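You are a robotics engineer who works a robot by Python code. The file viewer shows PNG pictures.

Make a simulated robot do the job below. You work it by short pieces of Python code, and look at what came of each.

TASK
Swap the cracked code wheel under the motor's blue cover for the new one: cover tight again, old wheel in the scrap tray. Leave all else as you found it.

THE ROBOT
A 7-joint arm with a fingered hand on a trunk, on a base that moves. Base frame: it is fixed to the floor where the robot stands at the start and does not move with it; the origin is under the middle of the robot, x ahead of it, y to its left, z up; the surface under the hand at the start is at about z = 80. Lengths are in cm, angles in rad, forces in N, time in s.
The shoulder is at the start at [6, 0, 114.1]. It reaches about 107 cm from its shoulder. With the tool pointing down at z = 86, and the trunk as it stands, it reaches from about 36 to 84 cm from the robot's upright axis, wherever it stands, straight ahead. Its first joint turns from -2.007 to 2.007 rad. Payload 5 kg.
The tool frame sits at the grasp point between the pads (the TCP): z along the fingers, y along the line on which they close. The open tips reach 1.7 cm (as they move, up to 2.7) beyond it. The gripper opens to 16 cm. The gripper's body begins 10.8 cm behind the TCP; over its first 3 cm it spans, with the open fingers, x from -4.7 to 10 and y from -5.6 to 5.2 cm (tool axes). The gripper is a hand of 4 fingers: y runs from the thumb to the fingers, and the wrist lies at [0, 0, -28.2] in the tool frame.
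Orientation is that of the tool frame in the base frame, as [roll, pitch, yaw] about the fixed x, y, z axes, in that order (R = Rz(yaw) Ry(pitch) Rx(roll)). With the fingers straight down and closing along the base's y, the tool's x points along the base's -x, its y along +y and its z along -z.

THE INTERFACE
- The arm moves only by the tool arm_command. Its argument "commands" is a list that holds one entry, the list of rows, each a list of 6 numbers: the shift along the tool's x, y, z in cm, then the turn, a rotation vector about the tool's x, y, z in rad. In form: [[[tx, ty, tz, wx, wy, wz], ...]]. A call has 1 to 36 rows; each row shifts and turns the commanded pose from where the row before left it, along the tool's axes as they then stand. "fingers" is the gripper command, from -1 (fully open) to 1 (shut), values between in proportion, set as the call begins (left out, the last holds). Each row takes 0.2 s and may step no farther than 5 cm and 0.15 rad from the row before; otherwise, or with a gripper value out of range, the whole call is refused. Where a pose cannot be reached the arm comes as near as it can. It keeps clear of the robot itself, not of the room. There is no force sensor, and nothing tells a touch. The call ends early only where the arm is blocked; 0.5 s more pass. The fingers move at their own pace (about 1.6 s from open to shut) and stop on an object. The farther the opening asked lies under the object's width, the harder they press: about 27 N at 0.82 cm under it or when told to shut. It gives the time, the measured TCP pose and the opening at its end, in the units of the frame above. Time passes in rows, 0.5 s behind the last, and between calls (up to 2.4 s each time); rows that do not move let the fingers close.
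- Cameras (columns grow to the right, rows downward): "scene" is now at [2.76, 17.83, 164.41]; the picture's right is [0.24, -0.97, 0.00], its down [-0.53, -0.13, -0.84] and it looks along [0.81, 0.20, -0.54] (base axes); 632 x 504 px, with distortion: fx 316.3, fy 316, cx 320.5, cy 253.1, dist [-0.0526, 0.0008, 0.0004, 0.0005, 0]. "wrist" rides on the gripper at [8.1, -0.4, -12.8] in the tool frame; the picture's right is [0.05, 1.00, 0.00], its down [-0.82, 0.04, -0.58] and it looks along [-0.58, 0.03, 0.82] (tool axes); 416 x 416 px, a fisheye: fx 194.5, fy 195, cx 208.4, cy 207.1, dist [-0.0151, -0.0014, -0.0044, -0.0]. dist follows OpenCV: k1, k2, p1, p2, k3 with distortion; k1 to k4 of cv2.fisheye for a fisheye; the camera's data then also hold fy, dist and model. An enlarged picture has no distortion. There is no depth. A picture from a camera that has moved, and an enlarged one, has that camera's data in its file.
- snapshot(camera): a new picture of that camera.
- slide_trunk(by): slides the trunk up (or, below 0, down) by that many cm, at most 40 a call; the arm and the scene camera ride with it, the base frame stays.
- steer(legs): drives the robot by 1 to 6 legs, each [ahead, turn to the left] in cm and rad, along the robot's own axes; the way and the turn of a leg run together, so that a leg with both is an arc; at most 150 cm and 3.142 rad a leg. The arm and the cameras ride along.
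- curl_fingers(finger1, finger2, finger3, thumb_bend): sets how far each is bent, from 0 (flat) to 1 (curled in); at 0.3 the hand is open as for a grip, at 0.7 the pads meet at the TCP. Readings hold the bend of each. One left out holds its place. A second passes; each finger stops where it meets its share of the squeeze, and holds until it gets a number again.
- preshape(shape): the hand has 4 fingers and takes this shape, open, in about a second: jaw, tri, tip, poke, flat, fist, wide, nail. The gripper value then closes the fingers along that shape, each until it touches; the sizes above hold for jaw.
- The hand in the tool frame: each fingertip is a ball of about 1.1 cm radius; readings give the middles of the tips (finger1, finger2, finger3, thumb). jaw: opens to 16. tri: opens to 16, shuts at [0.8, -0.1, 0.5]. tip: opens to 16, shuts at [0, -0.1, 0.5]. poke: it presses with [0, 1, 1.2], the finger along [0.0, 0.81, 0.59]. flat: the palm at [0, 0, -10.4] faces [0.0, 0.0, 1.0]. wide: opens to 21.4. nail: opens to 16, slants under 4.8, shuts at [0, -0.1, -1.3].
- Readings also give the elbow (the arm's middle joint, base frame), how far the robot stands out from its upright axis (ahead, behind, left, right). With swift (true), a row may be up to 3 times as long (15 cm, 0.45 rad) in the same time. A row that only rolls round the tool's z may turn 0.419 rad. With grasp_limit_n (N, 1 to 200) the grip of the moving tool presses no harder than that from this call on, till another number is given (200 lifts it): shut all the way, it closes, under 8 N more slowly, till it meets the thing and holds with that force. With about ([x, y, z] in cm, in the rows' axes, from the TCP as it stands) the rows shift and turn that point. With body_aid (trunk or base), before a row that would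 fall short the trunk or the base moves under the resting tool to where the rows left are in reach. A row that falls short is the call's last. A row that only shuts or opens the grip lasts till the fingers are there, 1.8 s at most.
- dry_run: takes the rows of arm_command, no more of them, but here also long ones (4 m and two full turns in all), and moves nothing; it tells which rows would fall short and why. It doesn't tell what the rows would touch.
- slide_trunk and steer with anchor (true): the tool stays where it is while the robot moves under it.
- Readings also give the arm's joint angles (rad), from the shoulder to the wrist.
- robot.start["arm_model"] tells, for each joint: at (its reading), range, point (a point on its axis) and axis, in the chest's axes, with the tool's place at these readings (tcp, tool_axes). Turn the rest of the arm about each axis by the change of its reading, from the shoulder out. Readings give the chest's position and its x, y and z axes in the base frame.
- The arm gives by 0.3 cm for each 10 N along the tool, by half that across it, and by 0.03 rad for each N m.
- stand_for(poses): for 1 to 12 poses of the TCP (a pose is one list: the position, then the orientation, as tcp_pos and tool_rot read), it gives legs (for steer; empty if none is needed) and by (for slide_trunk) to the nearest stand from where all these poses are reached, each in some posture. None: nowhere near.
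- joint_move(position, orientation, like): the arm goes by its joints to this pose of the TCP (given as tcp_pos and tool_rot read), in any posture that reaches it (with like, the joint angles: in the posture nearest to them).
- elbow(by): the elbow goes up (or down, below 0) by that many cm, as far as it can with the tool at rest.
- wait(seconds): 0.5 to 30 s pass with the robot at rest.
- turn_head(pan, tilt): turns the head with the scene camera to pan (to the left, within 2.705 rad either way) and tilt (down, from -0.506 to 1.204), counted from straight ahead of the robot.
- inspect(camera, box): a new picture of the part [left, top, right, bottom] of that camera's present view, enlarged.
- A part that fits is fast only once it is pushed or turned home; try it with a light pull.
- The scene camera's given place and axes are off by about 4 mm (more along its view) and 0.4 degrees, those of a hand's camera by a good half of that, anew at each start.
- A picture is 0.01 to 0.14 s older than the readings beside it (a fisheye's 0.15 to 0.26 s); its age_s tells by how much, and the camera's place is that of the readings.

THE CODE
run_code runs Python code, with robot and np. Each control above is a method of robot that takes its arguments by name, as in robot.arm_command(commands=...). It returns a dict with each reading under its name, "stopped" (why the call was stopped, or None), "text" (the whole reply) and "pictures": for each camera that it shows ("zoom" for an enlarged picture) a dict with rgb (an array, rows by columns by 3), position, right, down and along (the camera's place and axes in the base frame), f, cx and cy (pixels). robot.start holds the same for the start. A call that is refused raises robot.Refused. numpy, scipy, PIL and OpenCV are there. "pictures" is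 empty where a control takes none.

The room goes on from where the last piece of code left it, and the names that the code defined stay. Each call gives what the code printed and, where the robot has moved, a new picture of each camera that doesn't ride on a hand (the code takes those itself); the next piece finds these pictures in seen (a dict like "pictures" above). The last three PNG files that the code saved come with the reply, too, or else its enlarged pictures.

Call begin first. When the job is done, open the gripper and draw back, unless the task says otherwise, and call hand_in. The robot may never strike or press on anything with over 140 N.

Request:
begin()

```text
The code runs in /workdir/runs/start0.
t: 0.0
tcp_pos: [56.56, 27.56, 105.44]
tool_rot: [-3.14, 0.001, 3.141]
gripper_width: 15.98
shape: jaw
bend: [0.3, 0.3, 0.3, 0.3]
fingertips: [[3.03, 9.0, 0.73], [0.07, 9.08, 0.68], [-2.98, 9.08, 0.66], [-0.02, -9.17, 0.36]]
joint angles: [-0.415, 0.454, 0.11, 1.571, -0.424, 1.319, -1.403]
elbow: [24.43, 8.83, 147.24]
trunk travel left (down, up): [-75.0, 24.0]
robot x, y, heading: [-0.08, -0.06, -0.001]
stands out: [61.9, 30.2, 37.8, 34.5]
chest position: [0.0, -0.06, 113.98]
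chest axes: [[1.0, 0.0, -0.0001], [0.0, 1.0, -0.0001], [0.0001, 0.0001, 1.0]]
head pan, tilt: [0.241, 0.576]
at 0 s; pictures: scene
```

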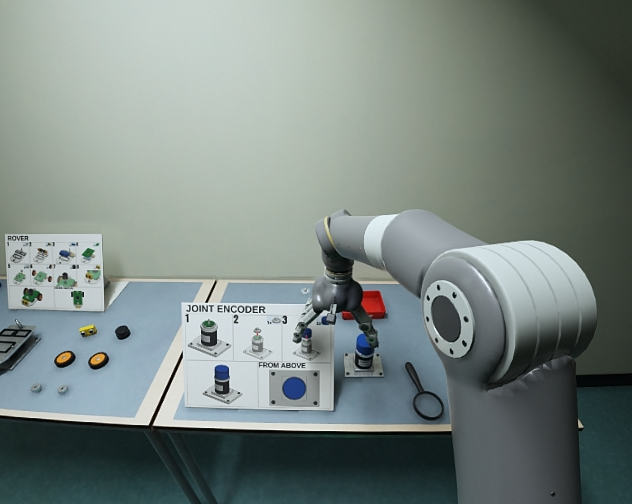

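```python
from PIL import Image
import json
def save(p,name,scale=1):
    im=Image.fromarray(p['rgb'])
    if scale!=1: im=im.resize((int(im.width*scale),int(im.height*scale)),Image.LANCZOS)
    im.save(name)
r=robot.inspect(camera='scene',box=[175,295,345,420]); print(r['text']); save(r['pictures']['zoom'],'a.png')
r=robot.inspect(camera='scene',box=[290,270,460,430]); save(r['pictures']['zoom'],'b.png')
r=robot.snapshot(camera='wrist'); save(r['pictures']['wrist'],'c.png',2)
print(r['text'])
print({k:v for k,v in r['pictures']['wrist'].items() if k!='rgb'})
print(robot.start.keys()); print(robot.start['arm_model'])
```

```text
3.62 times; it has an f, cx and cy of its own
taken
{'position': array([ 48.48,  27.06, 118.31]), 'right': array([-5.280e-02,  9.986e-01,  5.000e-04]), 'down': array([0.8147, 0.0427, 0.5783]), 'along': array([ 0.5775,  0.0309, -0.8158]), 'f': 194.5, 'cx': 208.4, 'cy': 207.1, 'fy': 195.0, 'dist': array([-0.0151, -0.0014, -0.0044, -0.    ]), 'model': 'fisheye', 'age_s': 0.188}
dict_keys(['stopped', 'text', 't', 'tcp_pos', 'tool_rot', 'gripper_width', 'shape', 'bend', 'fingertips', 'joint angles', 'elbow', 'trunk travel left (down, up)', 'robot x, y, heading', 'stands out', 'chest position', 'chest axes', 'head pan, tilt', 'pictures', 'arm_model'])
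{'at': [-0.41539, 0.45309, 0.11065, 1.57149, -0.42394, 1.32034, -1.4029], 'range': [[-1.95477, 1.95477], [-0.31416, 2.70526], [-2.56563, 2.56563], [0.03491, 2.56563], [-2.86234, 2.86234], [-2.86234, 2.86234], [-3.00197, 3.00197]], 'point': [[5.99, -0.02, -9.99], [5.99, -0.02, 0.01], [10.64, 2.03, 10.44], [24.55, 8.64, 33.07], [35.85, 15.14, 31.15], [56.51, 27.48, 19.5], [56.51, 27.49, 12.5]], 'axis': [[0.0001, 0.0001, -1.0], [-0.4035, 0.915, 0.0001], [0.4005, 0.1765, 0.8991], [-0.4919, 0.8693, 0.0485], [0.7728, 0.4616, -0.4357], [-0.1446, 0.8539, -0.4999], [0.0002, 0.0004, -1.0]], 'slides': [False, False, False, False, False, False, False], 'tcp': [56.52, 27.49, -8.67], 'tool_axes': [[-1.0, 0.0, -0.0002], [0.0, 1.0, 0.0004], [0.0002, 0.0004, -1.0]]}
at 0 s; pictures: a.png, b.png, c.png
```

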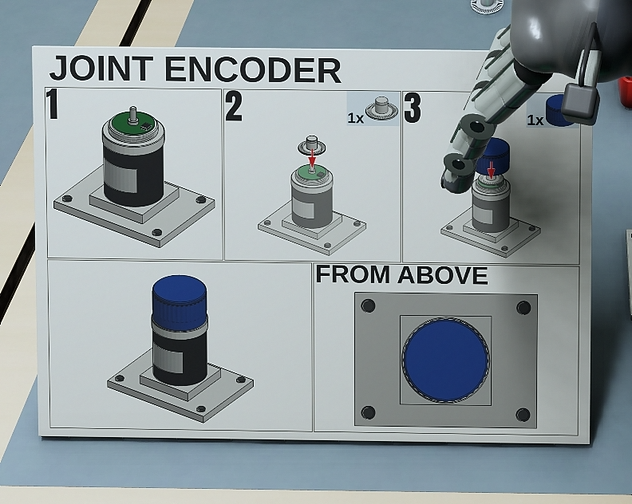

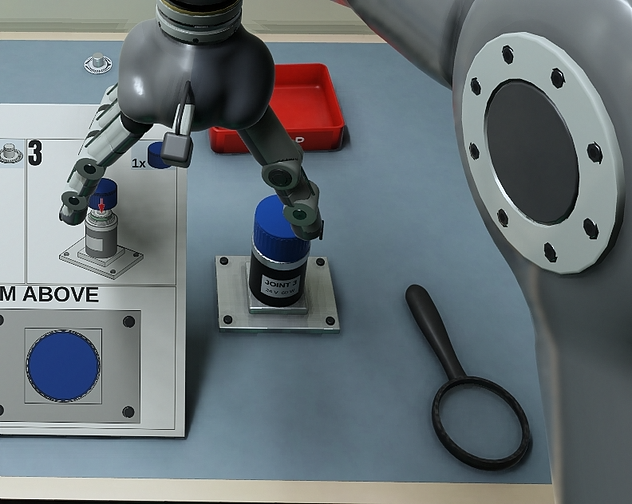

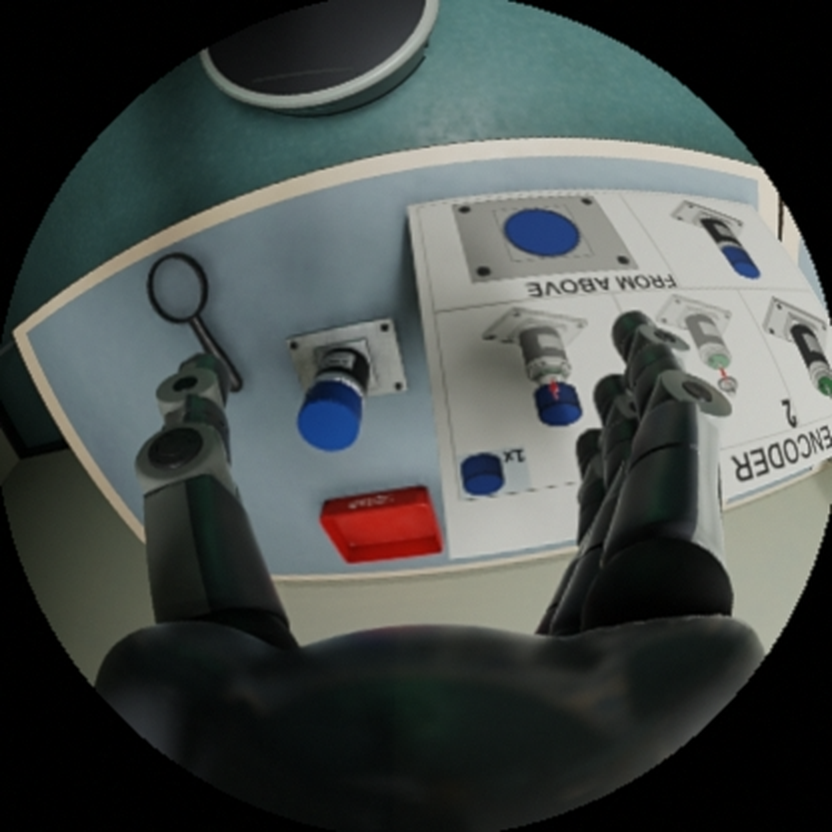

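```python
import cv2
from scipy.spatial.transform import Rotation as Rot
np.set_printoptions(precision=3,suppress=True)
def Kof(p): return np.array([[p['f'],0,p['cx']],[0,p.get('fy',p['f']),p['cy']],[0,0,1.]])
def ray(p,u,v):
    K=Kof(p); pt=np.array([[[u,v]]],float)
    if p.get('model')=='fisheye': x,y=cv2.fisheye.undistortPoints(pt,K,np.array(p['dist'],float))[0,0]
    elif p.get('dist') is not None: x,y=cv2.undistortPoints(pt,K,np.array(p['dist'],float))[0,0]
    else: x,y=(u-K[0,2])/K[0,0],(v-K[1,2])/K[1,1]
    d=x*np.array(p['right'])+y*np.array(p['down'])+np.array(p['along'])
    return np.array(p['position'],float),d/np.linalg.norm(d)
def onz(p,u,v,z):
    o,d=ray(p,u,v); return o+d*(z-o[2])/d[2]
def proj(p,X):
    X=np.atleast_2d(np.array(X,float))-np.array(p['position'])
    c=np.stack([X@np.array(p['right']),X@np.array(p['down']),X@np.array(p['along'])],1)
    K=Kof(p)
    if p.get('model')=='fisheye': uv=cv2.fisheye.projectPoints(c[None],np.zeros(3),np.zeros(3),K,np.array(p['dist'],float))[0].reshape(-1,2)
    else: uv=cv2.projectPoints(c,np.zeros(3),np.zeros(3),K,np.array(p['dist'],float) if p.get('dist') is not None else None)[0].reshape(-1,2)
    return uv
def tri(rays):
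    A=np.zeros((3,3));b=np.zeros(3)
    for o,d in rays:
        M=np.eye(3)-np.outer(d,d);A+=M;b+=M@o
    X=np.linalg.solve(A,b)
    return X,[float(np.linalg.norm(np.cross(X-o,d))) for o,d in rays]
s0=robot.start['pictures']['scene']; w0=r['pictures']['wrist']
print({k:v for k,v in s0.items() if k!='rgb'})
for n,(u,v) in dict(plateFL=(348.8,376.5),plateFR=(382.5,377),plateBL=(345.3,352),wheel=(306,291),tray=(365,308),mag=(428,405),boardBL=(186,406),boardBR=(333,410)).items():
    print(n,onz(s0,u,v,80))
r=robot.inspect(camera='scene',box=[335,315,435,395]); z1=r['pictures']['zoom']; save(z1,'a.png',1.5)
print({k:v for k,v in z1.items() if k!='rgb'})
r=robot.inspect(camera='scene',box=[270,260,370,340]); z2=r['pictures']['zoom']; save(z2,'b.png',1.5)
```

```text
{'position': array([  2.76,  17.83, 164.41]), 'right': array([ 0.239, -0.971,  0.   ]), 'down': array([-0.529, -0.13 , -0.839]), 'along': array([ 0.814,  0.2  , -0.545]), 'f': 316.3, 'cx': 320.5, 'cy': 253.1, 'fy': 316.0, 'dist': array([-0.053,  0.001,  0.   ,  0.001,  0.   ]), 'model': 'radial', 'age_s': 0.022}
plateFL [63.307 23.75  80.   ]
plateFR [65.542 13.639 80.   ]
plateBL [72.358 26.462 80.   ]
wheel [99.514 47.784 80.   ]
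tray [95.117 22.782 80.   ]
mag [59.14   0.199 80.   ]
boardBL [42.204 66.94  80.   ]
boardBR [51.474 26.207 80.   ]
{'position': array([  2.76,  17.83, 164.41]), 'right': array([ 0.239, -0.971,  0.   ]), 'down': array([-0.529, -0.13 , -0.839]), 'along': array([ 0.814,  0.2  , -0.545]), 'f': 1936.1, 'cx': -85.2, 'cy': -380.3, 'age_s': 0.022}
at 0 s; pictures: a.png, b.png
```

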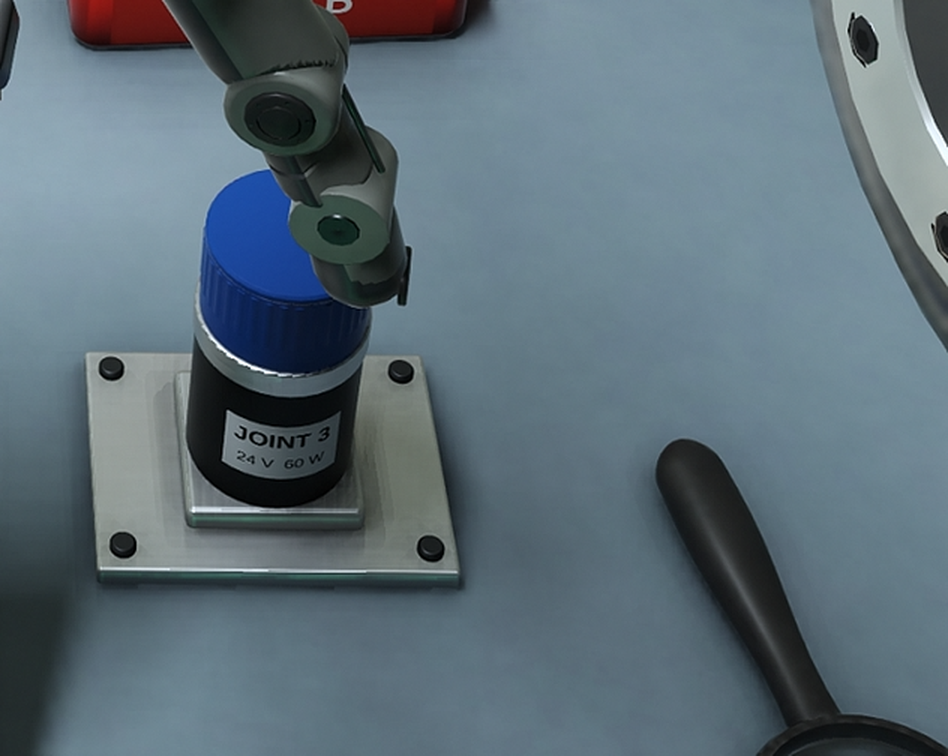

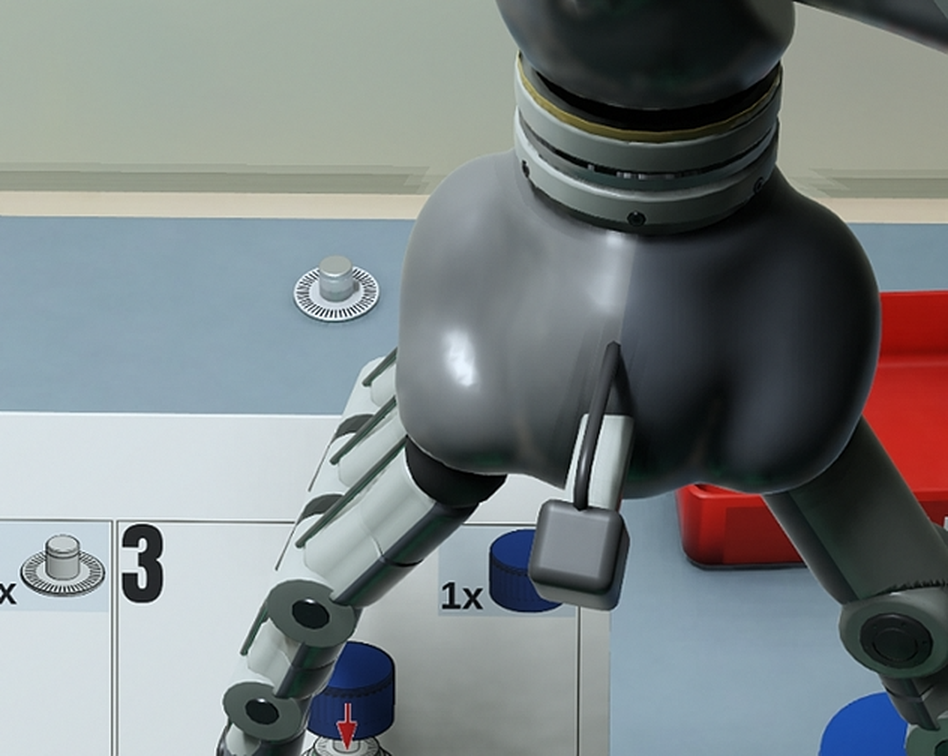

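```python
print('board TR',tri([ray(z2,610/1.5,419/1.5),ray(w0,449/2,558/2)]))
print('board BR',tri([ray(s0,333,410),ray(w0,408/2,206/2)]))
print('plate FL bolt',tri([ray(z1,123/1.5,543/1.5),ray(w0,385/2,328/2)]))
print('plate FR bolt',tri([ray(z1,431/1.5,546/1.5),ray(w0,296/2,343/2)]))
print('plate BL bolt',tri([ray(z1,111/1.5,367/1.5),ray(w0,398/2,386/2)]))
print('cap top',tri([ray(z1,287/1.5,235/1.5),ray(w0,328/2,423/2)]))
for uv in [(160,428),(440,433),(578,428),(220,281),(400,283)]: print(uv,onz(s0,*uv,80))
ST={}
def upd(r):
    if 'tcp_pos' in r:
        ST['p']=np.array(r['tcp_pos'],float); ST['R']=Rot.from_euler('xyz',r['tool_rot']).as_matrix(); ST['r']=r
    return r
upd(robot.start)
def Rdown(yaw=0,):
    # yaw=0: tool y along +y
    return Rot.from_euler('z',yaw).as_matrix()@np.array([[-1,0,0],[0,1,0],[0,0,-1.]])
def rows_to(p0,R0,p1,R1,step=4.0,astep=0.12):
    rv=Rot.from_matrix(R0.T@R1).as_rotvec()
    n=int(max(1,np.ceil(np.linalg.norm(p1-p0)/step),np.ceil(np.linalg.norm(rv)/astep)))
    rows=[];R=R0.copy()
    for i in range(n):
        rows.append(list(R.T@((p1-p0)/n))+list(rv/n))
        R=R@Rot.from_rotvec(rv/n).as_matrix()
    return [[float(x) for x in row] for row in rows]
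def brief(r):
    print('t',r.get('t'),'stopped',r.get('stopped'),'tcp',r.get('tcp_pos'),'rot',r.get('tool_rot'),'w',r.get('gripper_width'),'q',r.get('joint angles'))
def goto(p,R=None,step=4.0,astep=0.12,quiet=False,**kw):
    p=np.array(p,float); R=ST['R'] if R is None else R
    rows=rows_to(ST['p'],ST['R'],p,R,step,astep)
    for i in range(0,len(rows),36):
        r=upd(robot.arm_command(commands=[rows[i:i+36]],**kw))
        if r['stopped']: break
    if not quiet or r['stopped']: brief(r)
    return r
def dry(p,R=None):
    R=ST['R'] if R is None else R
    rows=rows_to(ST['p'],ST['R'],np.array(p,float),R,10,0.3)
    r=robot.dry_run(commands=[rows]); print(r['text']); return r
dry([55,5,112],Rdown(0))
```

```text
board TR (array([ 63.84 ,  29.228, 108.085]), [0.15568524765528818, 0.15568524765529923])
board BR (array([51.648, 26.323, 79.661]), [0.08477653870956792, 0.08477653870956785])
plate FL bolt (array([65.074, 24.428, 78.959]), [0.06069900741687929, 0.06069900741688135])
plate FR bolt (array([66.965, 14.306, 79.493]), [0.11990882465520654, 0.11990882465522294])
plate BL bolt (array([72.788, 26.097, 78.294]), [0.0037707289810579997, 0.0037707289810751388])
cap top (array([69.304, 20.211, 90.762]), [0.052861567655481216, 0.05286156765547442])
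(160, 428) [34.668 70.168 80.   ]
(440, 433) [51.572 -2.721 80.   ]
(578, 428) [ 60.665 -40.2    80.   ]
(220, 281) [96.947 85.849 80.   ]
(400, 283) [114.196  10.104  80.   ]
every row is in reach
fingertips at the last pose, as now bent (base frame): [[52.0, 13.9, 111.3], [55.0, 13.9, 111.3], [58.0, 13.9, 111.2], [55.0, -4.3, 111.5]]
at 0 s; pictures: scene
```

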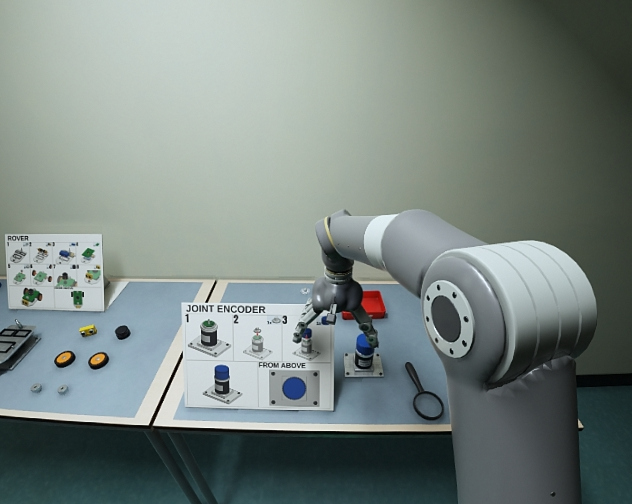

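```python
goto([52,27,108],Rdown(0))
goto([52,-2,112],Rdown(0))
r=robot.snapshot(camera='wrist'); w1=r['pictures']['wrist']; save(w1,'c.png',2)
r=robot.inspect(camera='scene',box=[270,260,440,400]); z3=r['pictures']['zoom']; save(z3,'b.png',1.5)
r=robot.inspect(camera='scene',box=[230,305,335,385]); save(r['pictures']['zoom'],'a.png',1.5)
```

```text
t 0.9 stopped None tcp [51.82, 26.98, 107.9] rot [3.14, 0.002, 3.141] w 15.98 q [-0.429, 0.321, 0.127, 1.702, -0.415, 1.319, -1.372]
t 3.0 stopped None tcp [52.32, -2.22, 112.19] rot [3.138, 0.0, -3.14] w 15.98 q [-0.017, 0.122, -0.073, 1.85, -0.379, 1.384, -2.025]
at 3 s; pictures: scene, c.png, b.png, a.png
```

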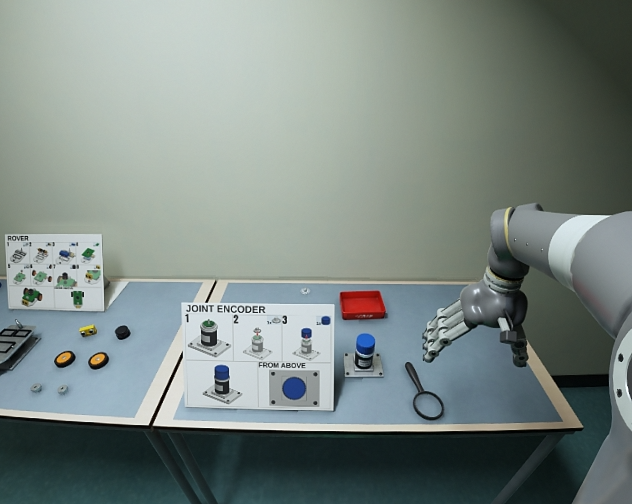

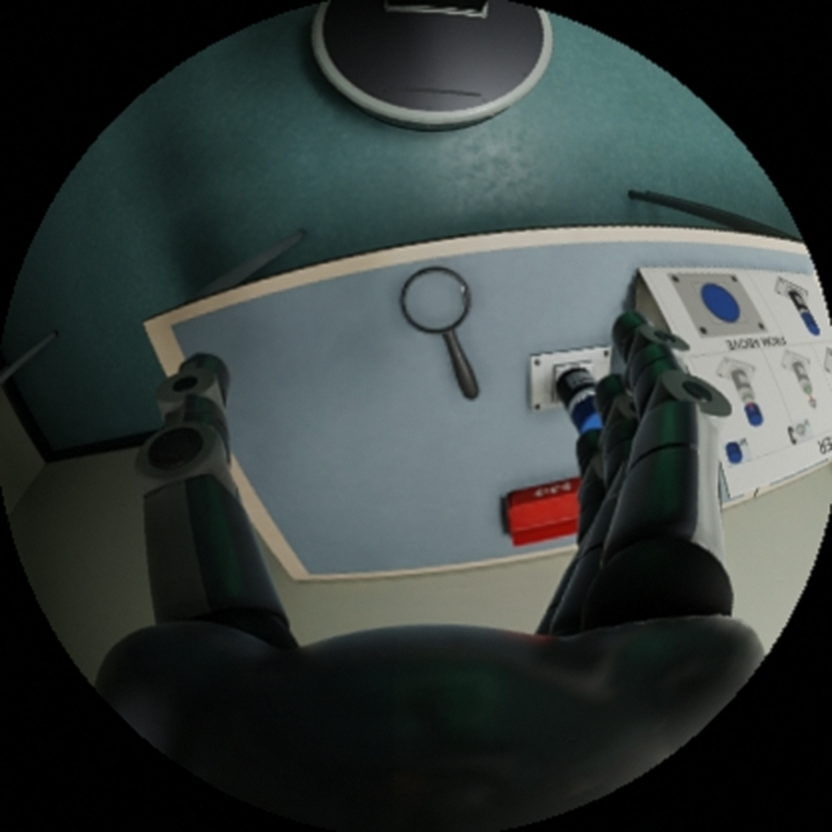

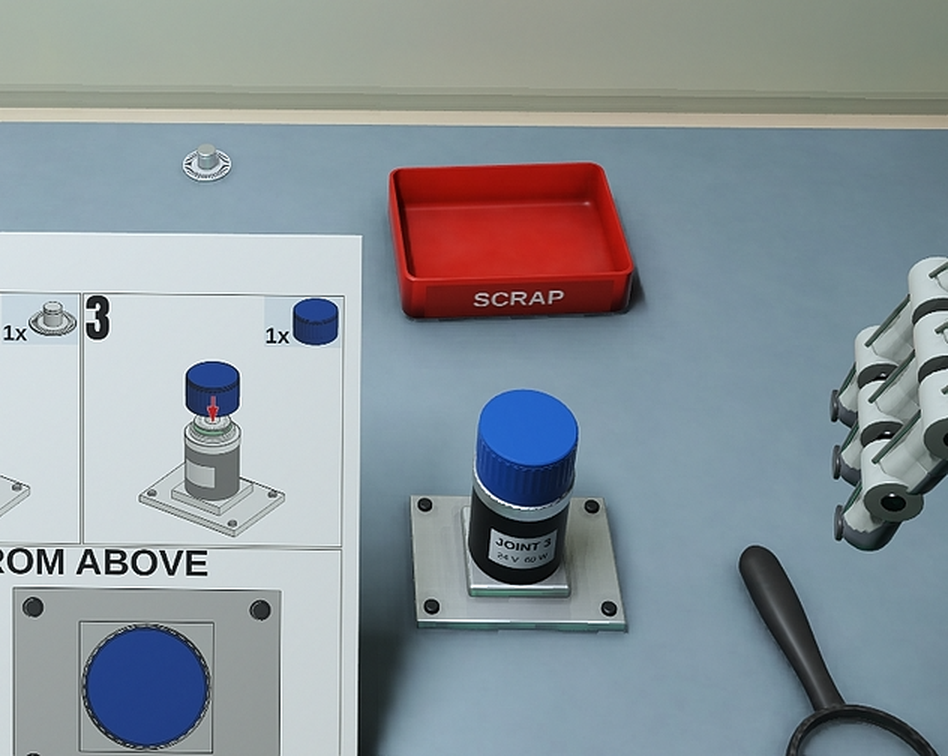

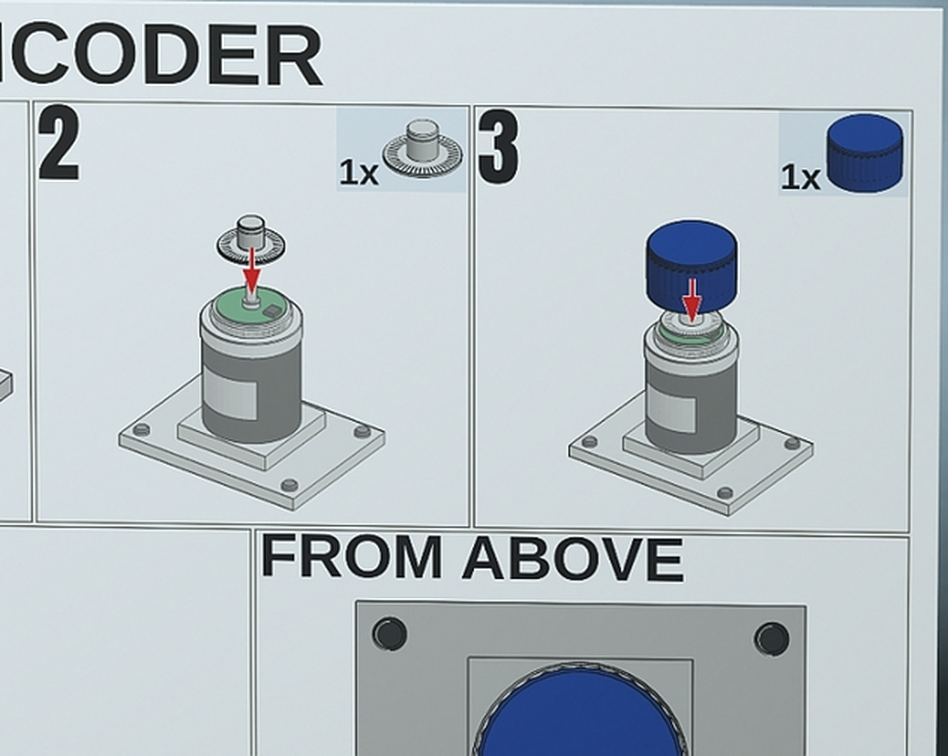

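```python
for uv in [(635/2,195/2),(302/2,235/2)]: print('leg foot',onz(w1,*uv,0))
for uv in [(430/2,128/2),(312/2,30/2),(552/2,45/2)]: print('base',onz(w1,*uv,20),onz(w1,*uv,30))
print(ST['r']['text'])
ims=[]
for sh in ['tip','tri','nail']:
    r=upd(robot.preshape(shape=sh)); print(sh,r['gripper_width'],r['fingertips'],r['bend'])
    for f in [0.5,0.8]:
        r=upd(robot.arm_command(commands=[[[0]*6]],fingers=f)); print(sh,f,r['gripper_width'],r['fingertips'],r['bend'])
    a=robot.inspect(camera='wrist',box=[128,90,288,250])['pictures']['zoom']['rgb']
    b=robot.inspect(camera='scene',box=[420,285,545,385])['pictures']['zoom']['rgb']
    H=504
    a=np.array(Image.fromarray(a).resize((H,H)))
    Image.fromarray(np.hstack([a,b[:H]])).save(sh+'.png')
```

```text
leg foot [37.945 71.641  0.   ]
leg foot [ 63.775 -38.231   0.   ]
base [30.698  0.339 20.   ] [31.974  0.053 30.   ]
base [ -0.613 -31.612  20.   ] [  3.642 -28.858  30.   ]
base [-0.773 30.586 20.   ] [ 3.498 27.422 30.   ]
t: 3.0
tcp_pos: [52.32, -2.22, 112.19]
tool_rot: [3.138, 0.0, -3.14]
gripper_width: 15.98
shape: jaw
bend: [0.3, 0.3, 0.3, 0.3]
fingertips: [[2.97, 9.05, 0.6], [0.01, 9.0, 0.6], [-2.99, 9.0, 0.52], [-0.02, -9.17, 0.36]]
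joint angles: [-0.017, 0.122, -0.073, 1.85, -0.379, 1.384, -2.025]
elbow: [14.76, -0.1, 151.94]
joints allow a turn about the tool's z of: [5.061, -0.873]
trunk travel left (down, up): [-75.0, 24.0]
robot x, y, heading: [-0.08, -0.06, -0.001]
stands out: [58.5, 30.2, 34.5, 34.5]
chest position: [0.0, -0.05, 113.98]
chest axes: [[1.0, 0.0, -0.0001], [0.0, 1.0, -0.0002], [0.0001, 0.0002, 1.0]]
head pan, tilt: [0.241, 0.576]
tip 15.98 [[2.95, 12.21, -1.48], [0.01, 9.0, 0.6], [-2.98, 12.27, -1.49], [0.04, -9.3, 0.35]] [0.03, 0.3, 0.03, 0.25]
tip 0.5 4.09 [[3.01, 12.31, -1.27], [0.02, 2.98, 0.63], [-2.99, 12.3, -1.25], [-0.05, -3.39, 0.39]] [0.02, 0.6, 0.02, 0.6]
tip 0.8 1.52 [[2.95, 12.08, -1.08], [0.07, 1.35, 0.55], [-3.03, 12.14, -1.12], [0.02, -1.78, 0.25]] [0.04, 0.69, 0.04, 0.66]
tri 15.95 [[3.01, 8.87, 0.91], [0.01, 8.77, 0.74], [-2.98, 12.51, -1.45], [0.02, -8.85, 0.6]] [0.28, 0.31, 0.01, 0.32]
tri 0.5 3.92 [[2.99, 2.87, 0.56], [-0.01, 2.9, 0.57], [-2.98, 12.51, -1.45], [-0.04, -3.21, 0.45]] [0.61, 0.61, 0.01, 0.6]
tri 0.8 1.45 [[3.02, 1.82, 0.64], [0.13, 1.75, 0.58], [-3.04, 12.06, -1.19], [-0.03, -1.92, 0.4]] [0.67, 0.67, 0.04, 0.66]
nail 15.92 [[2.93, 11.44, -0.7], [-0.07, 8.9, 0.78], [-2.99, 12.32, -1.45], [0.0, -8.75, 0.67]] [0.11, 0.31, 0.02, 0.32]
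nail 0.5 3.74 [[2.99, 12.43, -1.48], [-0.04, 2.9, -1.18], [-3.03, 12.29, -1.38], [0.04, -3.38, -1.43]] [0.02, 0.65, 0.02, 0.5]
nail 0.8 1.49 [[2.97, 12.52, -1.55], [0.05, 1.77, -1.35], [-2.97, 11.85, -0.87], [-0.07, -2.01, -1.39]] [0.01, 0.72, 0.06, 0.57]
at 19 s; pictures: scene, tip.png, tri.png, nail.png
```

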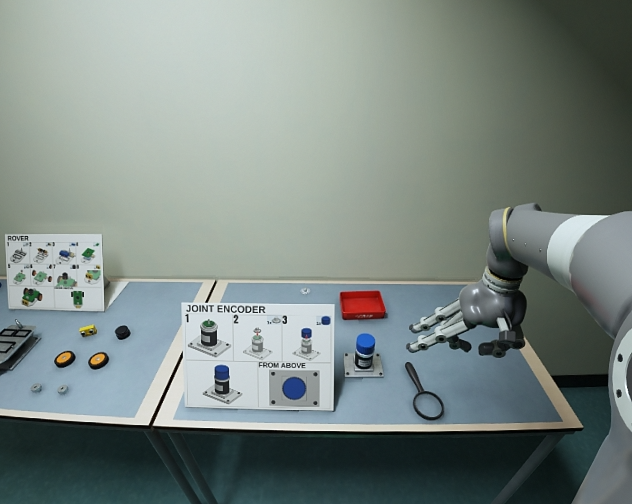

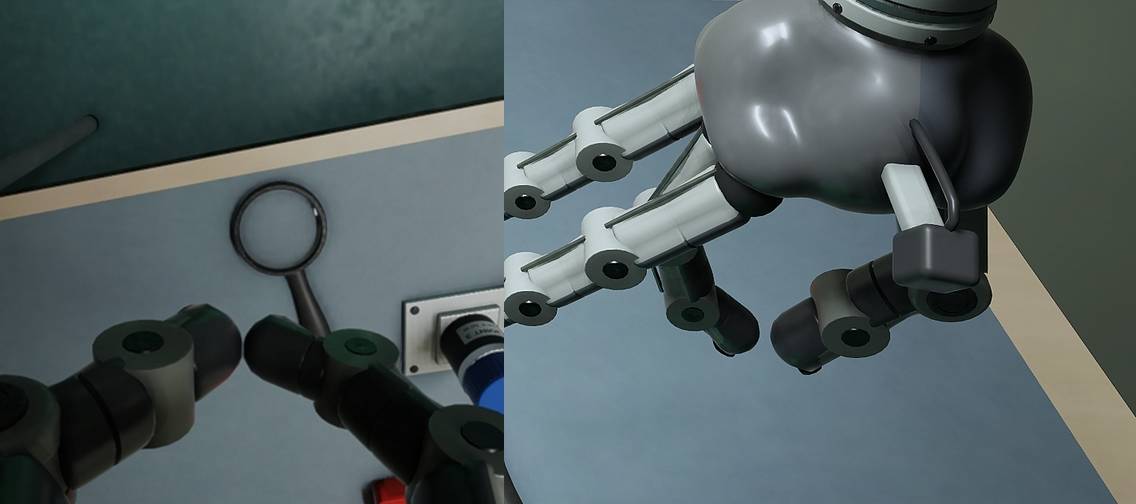

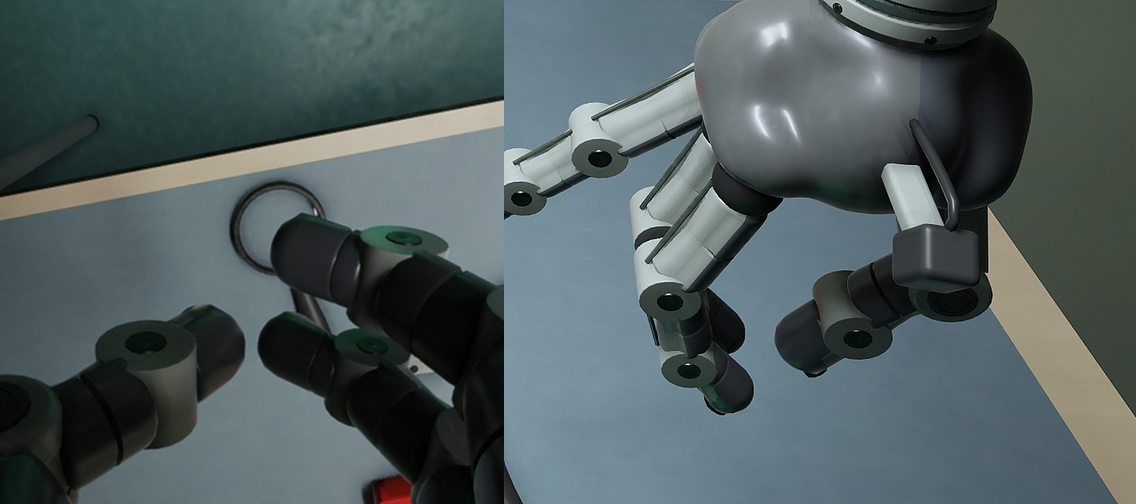

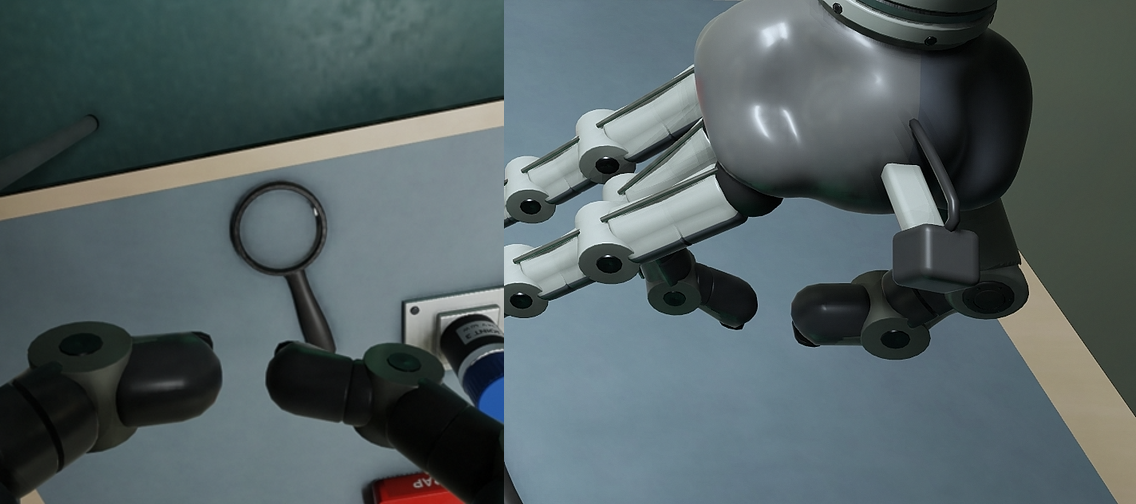

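```python
r=upd(robot.preshape(shape='jaw'))
R=Rdown(0)@Rot.from_euler('y',0.7).as_matrix()
print(R)
goto([45,-5,112],R)
w=robot.snapshot(camera='wrist')['pictures']['wrist']; save(w,'c.png',2); w2=w
print({k:v for k,v in w.items() if k!='rgb'})
def pose(p,R): return [float(x) for x in p]+[float(x) for x in Rot.from_matrix(R).as_euler('xyz')]
print(robot.stand_for(poses=[pose([99.5,47.8,82],Rdown(0.3)),pose([69.3,20.2,92],Rdown(0.3)),pose([95,23,88],Rdown(0.3))])['text'])
```

```text
[[-0.765  0.    -0.644]
 [ 0.     1.     0.   ]
 [ 0.644  0.    -0.765]]
t 21.4 stopped None tcp [44.89, -4.77, 112.0] rot [3.139, -0.698, -3.138] w 15.96 q [0.021, 0.445, -0.082, 1.581, -0.862, 2.281, -2.505]
{'position': array([ 46.89,  -5.15, 127.07]), 'right': array([-0.041,  0.999,  0.037]), 'down': array([ 0.996,  0.044, -0.083]), 'along': array([-0.084,  0.034, -0.996]), 'f': 194.5, 'cx': 208.4, 'cy': 207.1, 'fy': 195.0, 'dist': array([-0.015, -0.001, -0.004, -0.   ]), 'model': 'fisheye', 'age_s': 0.168}
legs: [[0.0, 0.895], [48.02, 0.0], [0.0, -0.895]]
by: 0.0
at 21 s; pictures: scene, c.png
```

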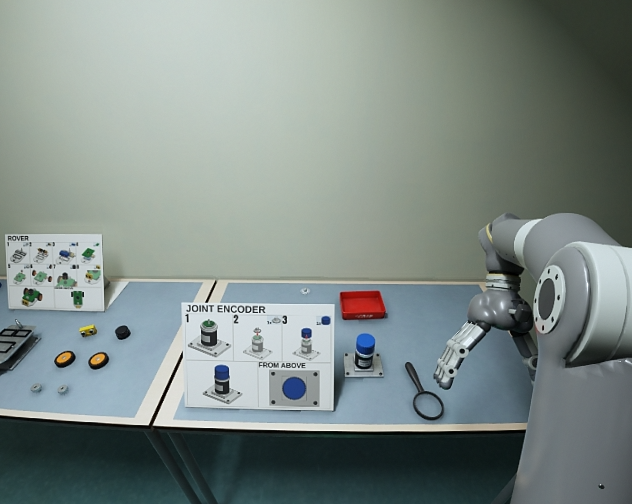

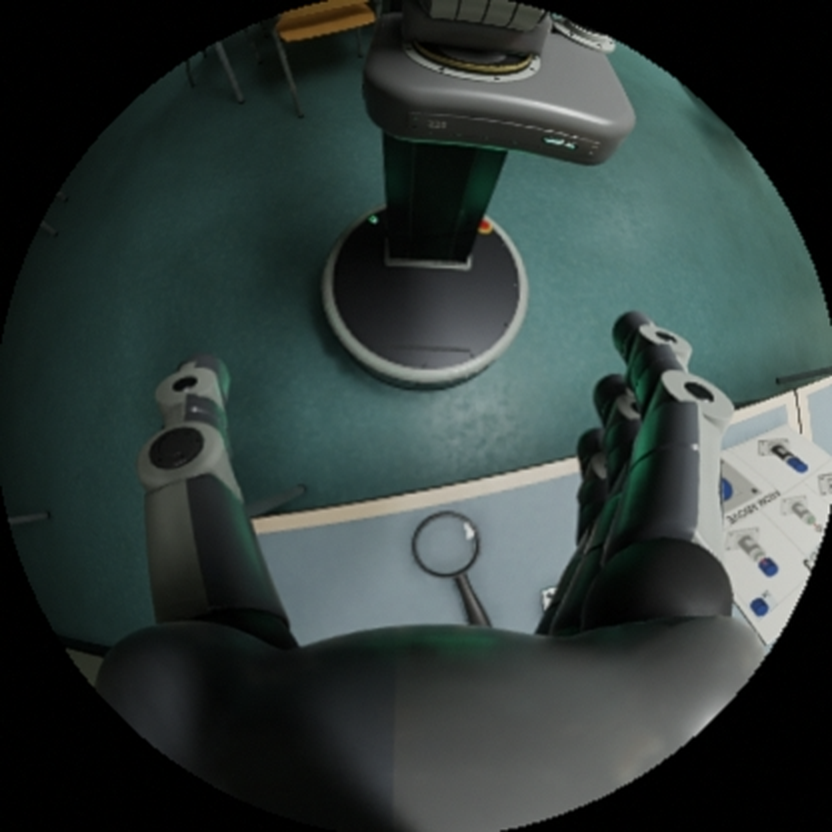

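```python
for z in (95,100,104): print(z,[onz(w2,u/2,v/2,z) for u,v in [(385,130),(600,165),(633,125)]])
goto([48,-15,114],Rdown(0))
r=upd(robot.slide_trunk(by=8)); brief(r)
r=upd(robot.steer(legs=[[0,0.31],[23.5,0],[0,-0.083]])); print(r['text'])
r=upd(robot.turn_head(pan=-0.1,tilt=0.95))
```

```text
95 [array([12.751, -8.908, 95.   ]), array([13.541, 16.504, 95.   ]), array([ 2.214, 24.6  , 95.   ])]
100 [array([ 18.073,  -8.322, 100.   ]), array([ 18.74 ,  13.128, 100.   ]), array([  9.179,  19.962, 100.   ])]
104 [array([ 22.331,  -7.853, 104.   ]), array([ 22.9  ,  10.427, 104.   ]), array([ 14.752,  16.251, 104.   ])]
t 23.1 stopped None tcp [48.05, -15.04, 113.85] rot [-3.139, -0.004, 3.141] w 15.96 q [0.185, 0.068, -0.164, 1.869, -0.403, 1.431, -2.33]
t 24.6 stopped None tcp [48.03, -15.07, 121.86] rot [-3.137, -0.006, 3.141] w 15.96 q [0.154, 0.07, -0.195, 1.869, -0.401, 1.429, -2.33]
t: 28.1
tcp_pos: [72.48, 3.45, 121.67]
tool_rot: [-3.138, -0.006, -2.916]
gripper_width: 15.96
shape: jaw
bend: [0.3, 0.3, 0.3, 0.29]
fingertips: [[2.99, 9.1, 0.6], [0.04, 8.94, 0.62], [-3.02, 9.09, 0.67], [-0.03, -9.37, 0.4]]
joint angles: [0.154, 0.07, -0.195, 1.869, -0.401, 1.429, -2.332]
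elbow: [34.7, 8.15, 160.36]
trunk travel left (down, up): [-83.0, 16.0]
robot x, y, heading: [22.61, 7.04, 0.228]
stands out: [54.8, 30.2, 34.5, 34.5]
chest position: [22.3, 7.18, 122.15]
chest axes: [[0.974, 0.2266, -0.0003], [-0.2266, 0.974, 0.0001], [0.0003, -0.0001, 1.0]]
head pan, tilt: [0.241, 0.576]
at 29 s; pictures: scene
```

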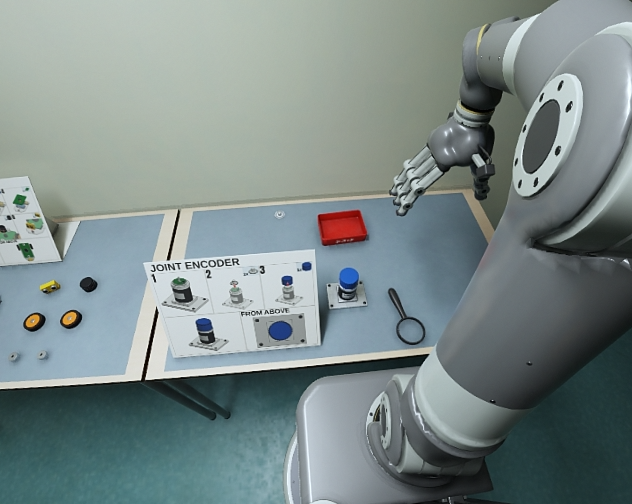

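```python
H0=0.228
U=np.array([np.cos(H0),np.sin(H0),0]);V=np.array([-np.sin(H0),np.cos(H0),0]);Z=np.array([0,0,1.])
s1=seen['scene']
def zoomat(cam,X,half,p=None):
    p=p or robot.snapshot(camera=cam)['pictures'][cam]
    u,v=proj(p,X)[0]
    asp=504/632 if cam=='scene' else 1
    W,Hh=(632,504) if cam=='scene' else (416,416)
    u=np.clip(u,half,W-half); v=np.clip(v,half*asp,Hh-half*asp)
    box=[int(round(u-half)),int(round(v-half*asp)),int(round(u+half)),int(round(v+half*asp))]
    return robot.inspect(camera=cam,box=box)['pictures']['zoom']
zm1=zoomat('scene',[69.3,20.2,86],45); save(zm1,'a.png',1.5)
zw1=zoomat('scene',[99.5,47.8,80],30); save(zw1,'b.png',1.5)
goto([66,10,106],Rdown(H0))
w3=robot.snapshot(camera='wrist')['pictures']['wrist']; save(w3,'c.png',2)
```

```text
t 30.8 stopped None tcp [65.94, 10.06, 106.03] rot [-3.139, 0.002, -2.917] w 15.96 q [0.073, 0.108, -0.12, 2.281, -0.211, 0.874, -2.004]
at 31 s; pictures: scene, a.png, b.png, c.png
```

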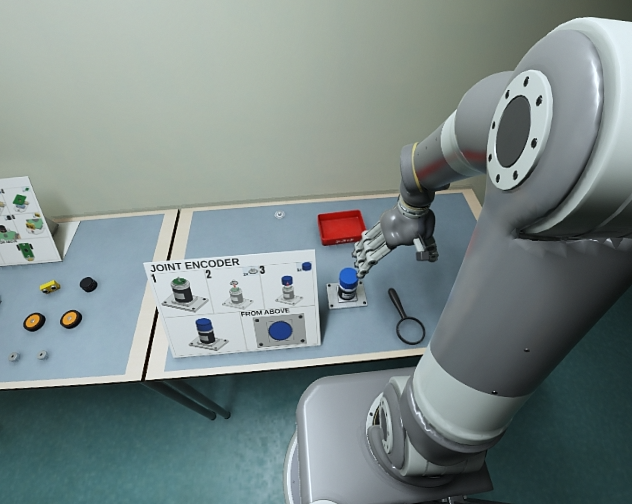

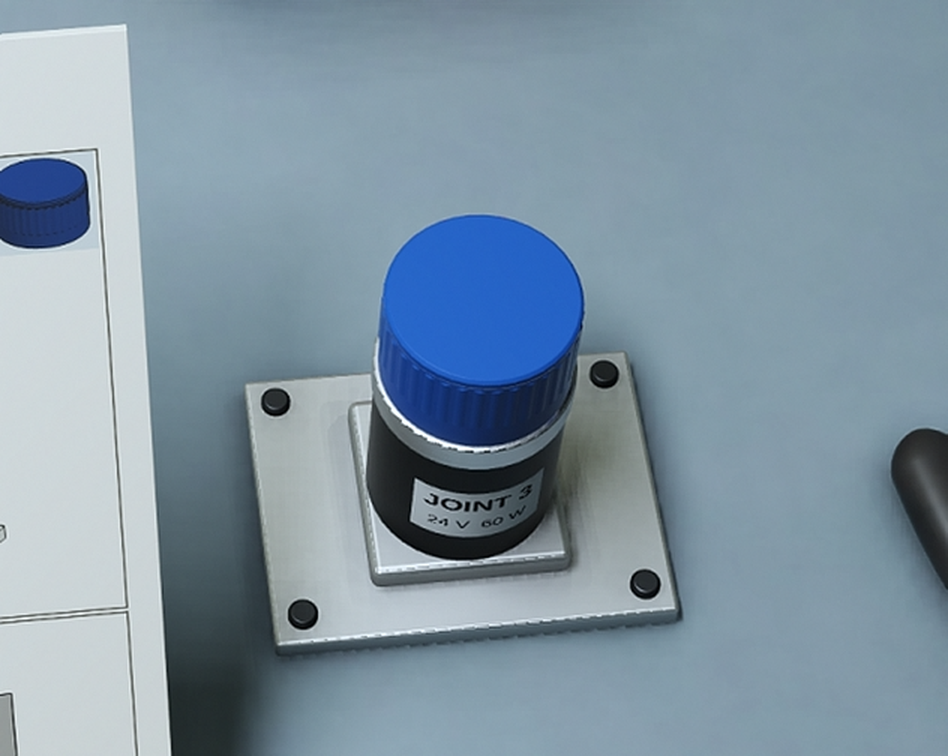

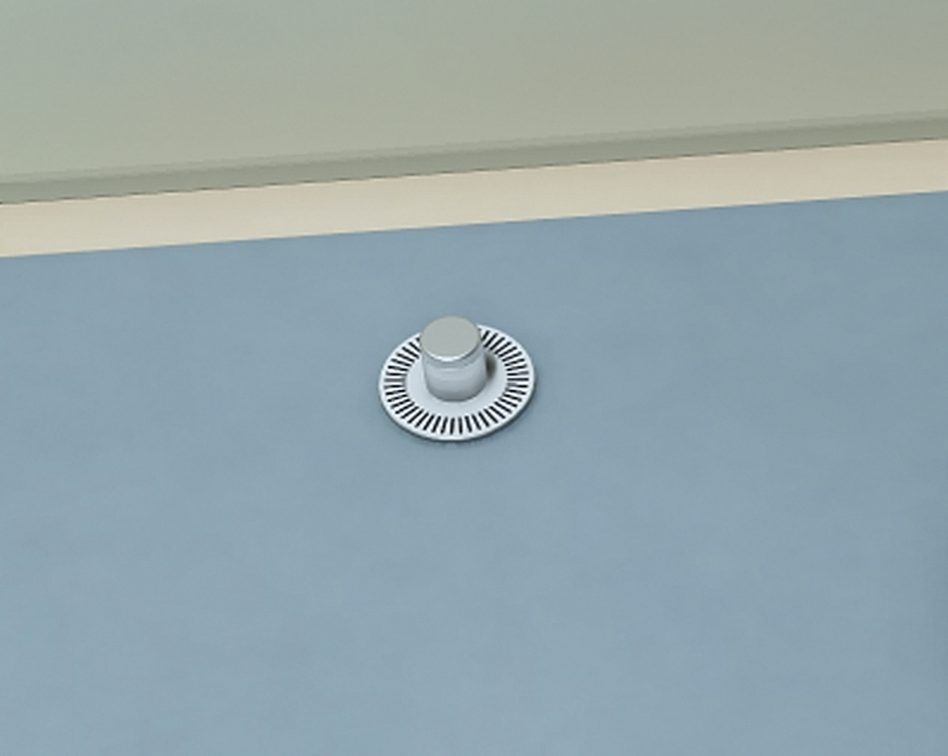

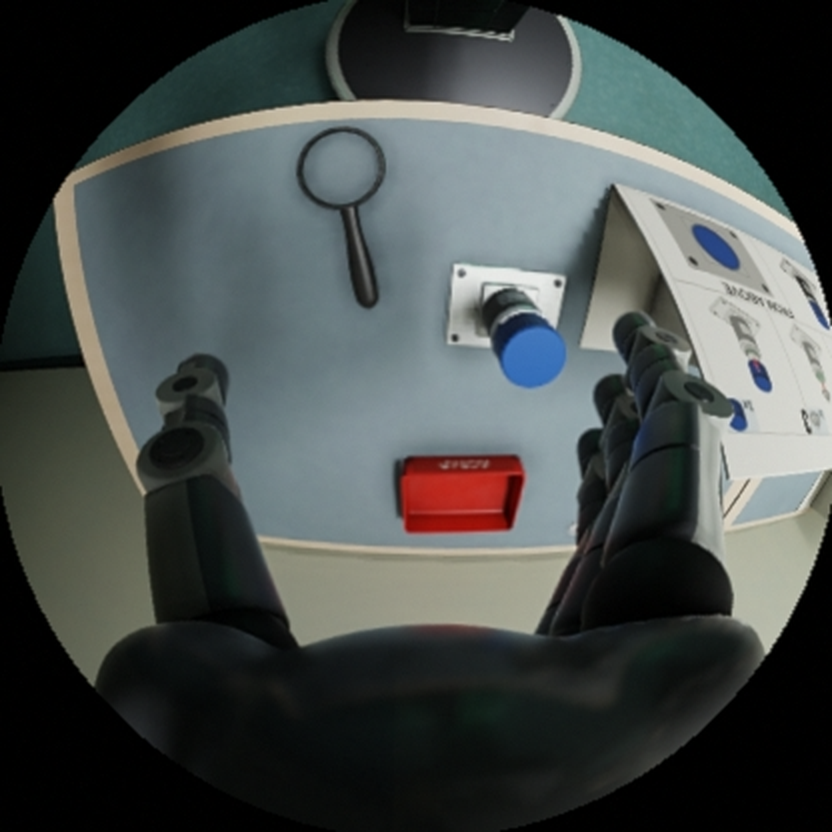

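```python
TR,e=tri([ray(z3,361/1.5,236/1.5),ray(w0,449/2,558/2),ray(w3,729/2,478/2),ray(zm1,127/1.5,26/1.5)]); print(TR,e,TR@U,TR@V)
BR,e=tri([ray(s0,333,410),ray(w0,408/2,206/2),ray(w3,615/2,184/2)]); print(BR,e,BR@U,BR@V)
C,e=tri([ray(z3,528/1.5,428/1.5),ray(w0,328/2,423/2),ray(w3,533/2,356/2),ray(zm1,483/1.5,297/1.5)]); print('cap',C,e,C@U,C@V)
print('wheel',tri([ray(z2,336/1.5,293/1.5),ray(zw1,457/1.5,381/1.5),ray(w3,574/2,528/2)]))
def hand_spheres(ytip=9.1,spread=False):
    S=[]
    for x in (-2.5,0,2.5):
        for y in (-3,0,3):
            for z in (-12.5,-14.5): S.append([x,y,z,2.8])
    for z in (-18,-22,-26,-29): S.append([0,0,z,5])
    S.append([8.1,-0.4,-13.3,2.2]); S.append([6,-0.4,-15,2.0])
    for x in (3,0,-3):
        yt=12.4 if (spread and x!=0) else ytip; zt=-1.4 if (spread and x!=0) else .6
        kn=np.array([x,max(yt*0.6+3.2,5),-4.5]); b=np.array([x,3.5,-10.5]); t=np.array([x,yt,zt])
        for a in np.linspace(0,1,4): S.append(list(b+(kn-b)*a)+[1.5]); S.append(list(kn+(t-kn)*a)+[1.4])
    kn=np.array([0,-max(ytip*0.6+3.2,5),-4.5]); b=np.array([0,-3.5,-10.5]); t=np.array([0,-ytip-.2,.4])
    for a in np.linspace(0,1,4): S.append(list(b+(kn-b)*a)+[1.7]); S.append(list(kn+(t-kn)*a)+[1.5])
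    return np.array(S)
def board_clear(p,R,ytip=9.1,spread=False):
    S=hand_spheres(ytip,spread); P=np.array(p)+S[:,:3]@R.T
    e1=(TR-BR);L=np.linalg.norm(e1);e1=e1/L;e2=V-e1*(V@e1);e2/=np.linalg.norm(e2)
    d=P-BR;a=np.clip(d@e1,0,L);b=np.clip(d@e2,0,43)
    dist=np.linalg.norm(d-a[:,None]*e1-b[:,None]*e2,axis=1)-S[:,3]
    return round(float(dist.min()),1)
for yaw in np.arange(-3.0,3.2,0.4): print(round(yaw,1),board_clear([C[0],C[1],89],Rdown(H0+yaw),5.2),board_clear([C[0],C[1],98],Rdown(H0+yaw),5.2),board_clear([C[0],C[1],89],Rdown(H0+yaw),2.5,True))
print(ST['r']['text'])
```

```text
[ 65.678  29.491 106.609] [0.19587355727397107, 0.29059928847805166, 0.10689126178092034, 0.14500652024494803] 70.64430672457566 13.882365778477189
[51.424 26.374 80.388] [0.24804215578849093, 0.15150144596166443, 0.17291439570357445] 56.05433130556764 14.067804885445467
cap [68.631 20.248 91.547] [0.1437275119266229, 0.18262174179359048, 0.0974852460111574, 0.12781967494827115] 71.43188777629092 4.211230677099103
wheel (array([100.139,  48.221,  79.578]), [0.18874558995716262, 0.2848568105918678, 0.4704888542746932])
-3.0 4.2 2.2 4.2
-2.6 3.6 2.6 3.6
-2.2 3.3 4.3 3.3
-1.8 2.2 3.3 2.2
-1.4 -0.0 2.9 -0.0
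-1.0 1.2 4.1 1.2
-0.6 3.3 2.7 3.3
-0.2 3.5 1.6 3.4
0.2 3.9 2.3 1.1
0.6 3.5 1.8 -0.1
1.0 3.3 2.3 -0.4
1.4 3.9 4.4 3.6
1.8 4.6 5.4 4.6
2.2 3.8 4.5 3.8
2.6 3.3 4.2 3.3
3.0 3.6 3.2 3.6
t: 30.8
tcp_pos: [65.94, 10.06, 106.03]
tool_rot: [-3.139, 0.002, -2.917]
gripper_width: 15.96
shape: jaw
bend: [0.3, 0.3, 0.3, 0.29]
fingertips: [[2.99, 9.1, 0.6], [0.04, 8.94, 0.62], [-3.02, 9.09, 0.67], [-0.03, -9.37, 0.4]]
joint angles: [0.073, 0.108, -0.12, 2.281, -0.211, 0.874, -2.004]
elbow: [36.01, 9.49, 160.26]
joints allow a turn about the tool's z of: [5.061, -1.047]
trunk travel left (down, up): [-83.0, 16.0]
robot x, y, heading: [22.61, 7.04, 0.228]
stands out: [49.3, 30.2, 34.5, 34.5]
chest position: [22.28, 7.17, 122.15]
chest axes: [[0.9738, 0.2272, -0.0001], [-0.2272, 0.9738, 0.0001], [0.0001, -0.0001, 1.0]]
head pan, tilt: [-0.099, 0.949]
at 31 s; pictures: none, as the robot has not moved
```

```python
def path_clear(p1,R1,ytip=9.1,spread=False,p0=None,R0=None):
    p0=ST['p'] if p0 is None else p0; R0=ST['R'] if R0 is None else R0
    rv=Rot.from_matrix(R0.T@R1).as_rotvec()
    return min(board_clear(p0+(np.array(p1)-p0)*a,R0@Rot.from_rotvec(rv*a).as_matrix(),ytip,spread) for a in np.linspace(0,1,25))
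def safe(p,R,ytip=9.1,spread=False,mn=1.5,**kw):
    c=path_clear(p,R,ytip,spread)
    assert c>=mn,('board',c)
    return goto(p,R,**kw)
def uvz(u,v,z): return u*U+v*V+z*Z
def settle(t=0.5): return upd(robot.wait(seconds=t))
views=[]
def view(X,half=50):
    r=settle()
    z=zoomat('wrist',X,half)
    views.append(dict(z=z,p=ST['p'].copy(),R=ST['R'].copy()))
    return z
Mo=np.array([C[0],C[1],86])
for (u,v,z,yaw) in [(69,0.5,97,0),(72,0,97,0.9),(73,-2,97,-0.9)]:
    safe(uvz(u,v,z),Rdown(H0+yaw)); view(Mo,65)
safe(uvz(75,-5,98),Rdown(H0-2.0)); view(Mo,65)
safe(uvz(73,1,97),Rdown(H0-3.1)); view(Mo,65)
safe(uvz(72,0,97),Rdown(H0-4.4)); view(Mo,65)
print([v['z']['rgb'].shape for v in views])
Image.fromarray(np.vstack([np.hstack([v['z']['rgb'] for v in views[:3]]),np.hstack([v['z']['rgb'] for v in views[3:6]])])).save('a.png')
```

```text
t 31.9 stopped None tcp [66.91, 15.94, 97.22] rot [-3.14, -0.005, -2.906] w 15.96 q [-0.016, 0.337, -0.058, 2.278, -0.124, 0.618, -1.805]
t 34.4 stopped None tcp [70.33, 16.41, 96.93] rot [-3.142, 0.0, -2.018] w 15.96 q [0.192, 0.4, 0.161, 2.183, -0.283, 0.656, -2.581]
t 38.2 stopped None tcp [71.49, 14.47, 96.94] rot [3.137, 0.0, 2.47] w 15.96 q [-0.157, 0.424, -0.286, 2.157, 0.047, 0.677, -1.134]
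t 41.1 stopped None tcp [74.21, 12.09, 97.91] rot [3.141, 0.0, 1.367] w 15.96 q [-0.337, 0.503, -0.572, 2.073, 0.223, 0.794, -0.293]
t 43.9 stopped None tcp [70.9, 17.55, 97.07] rot [3.14, -0.003, 0.268] w 15.96 q [-0.719, 0.576, -0.864, 2.157, 0.475, 0.822, 0.703]
t 47.0 stopped None tcp [70.2, 16.25, 96.93] rot [-3.14, 0.002, -1.033] w 15.96 q [-0.915, 0.777, -1.161, 2.189, 0.721, 1.025, 1.676]
[(416, 416, 3), (416, 416, 3), (416, 416, 3), (416, 416, 3), (416, 416, 3), (416, 416, 3)]
at 47 s; pictures: scene, a.png
```

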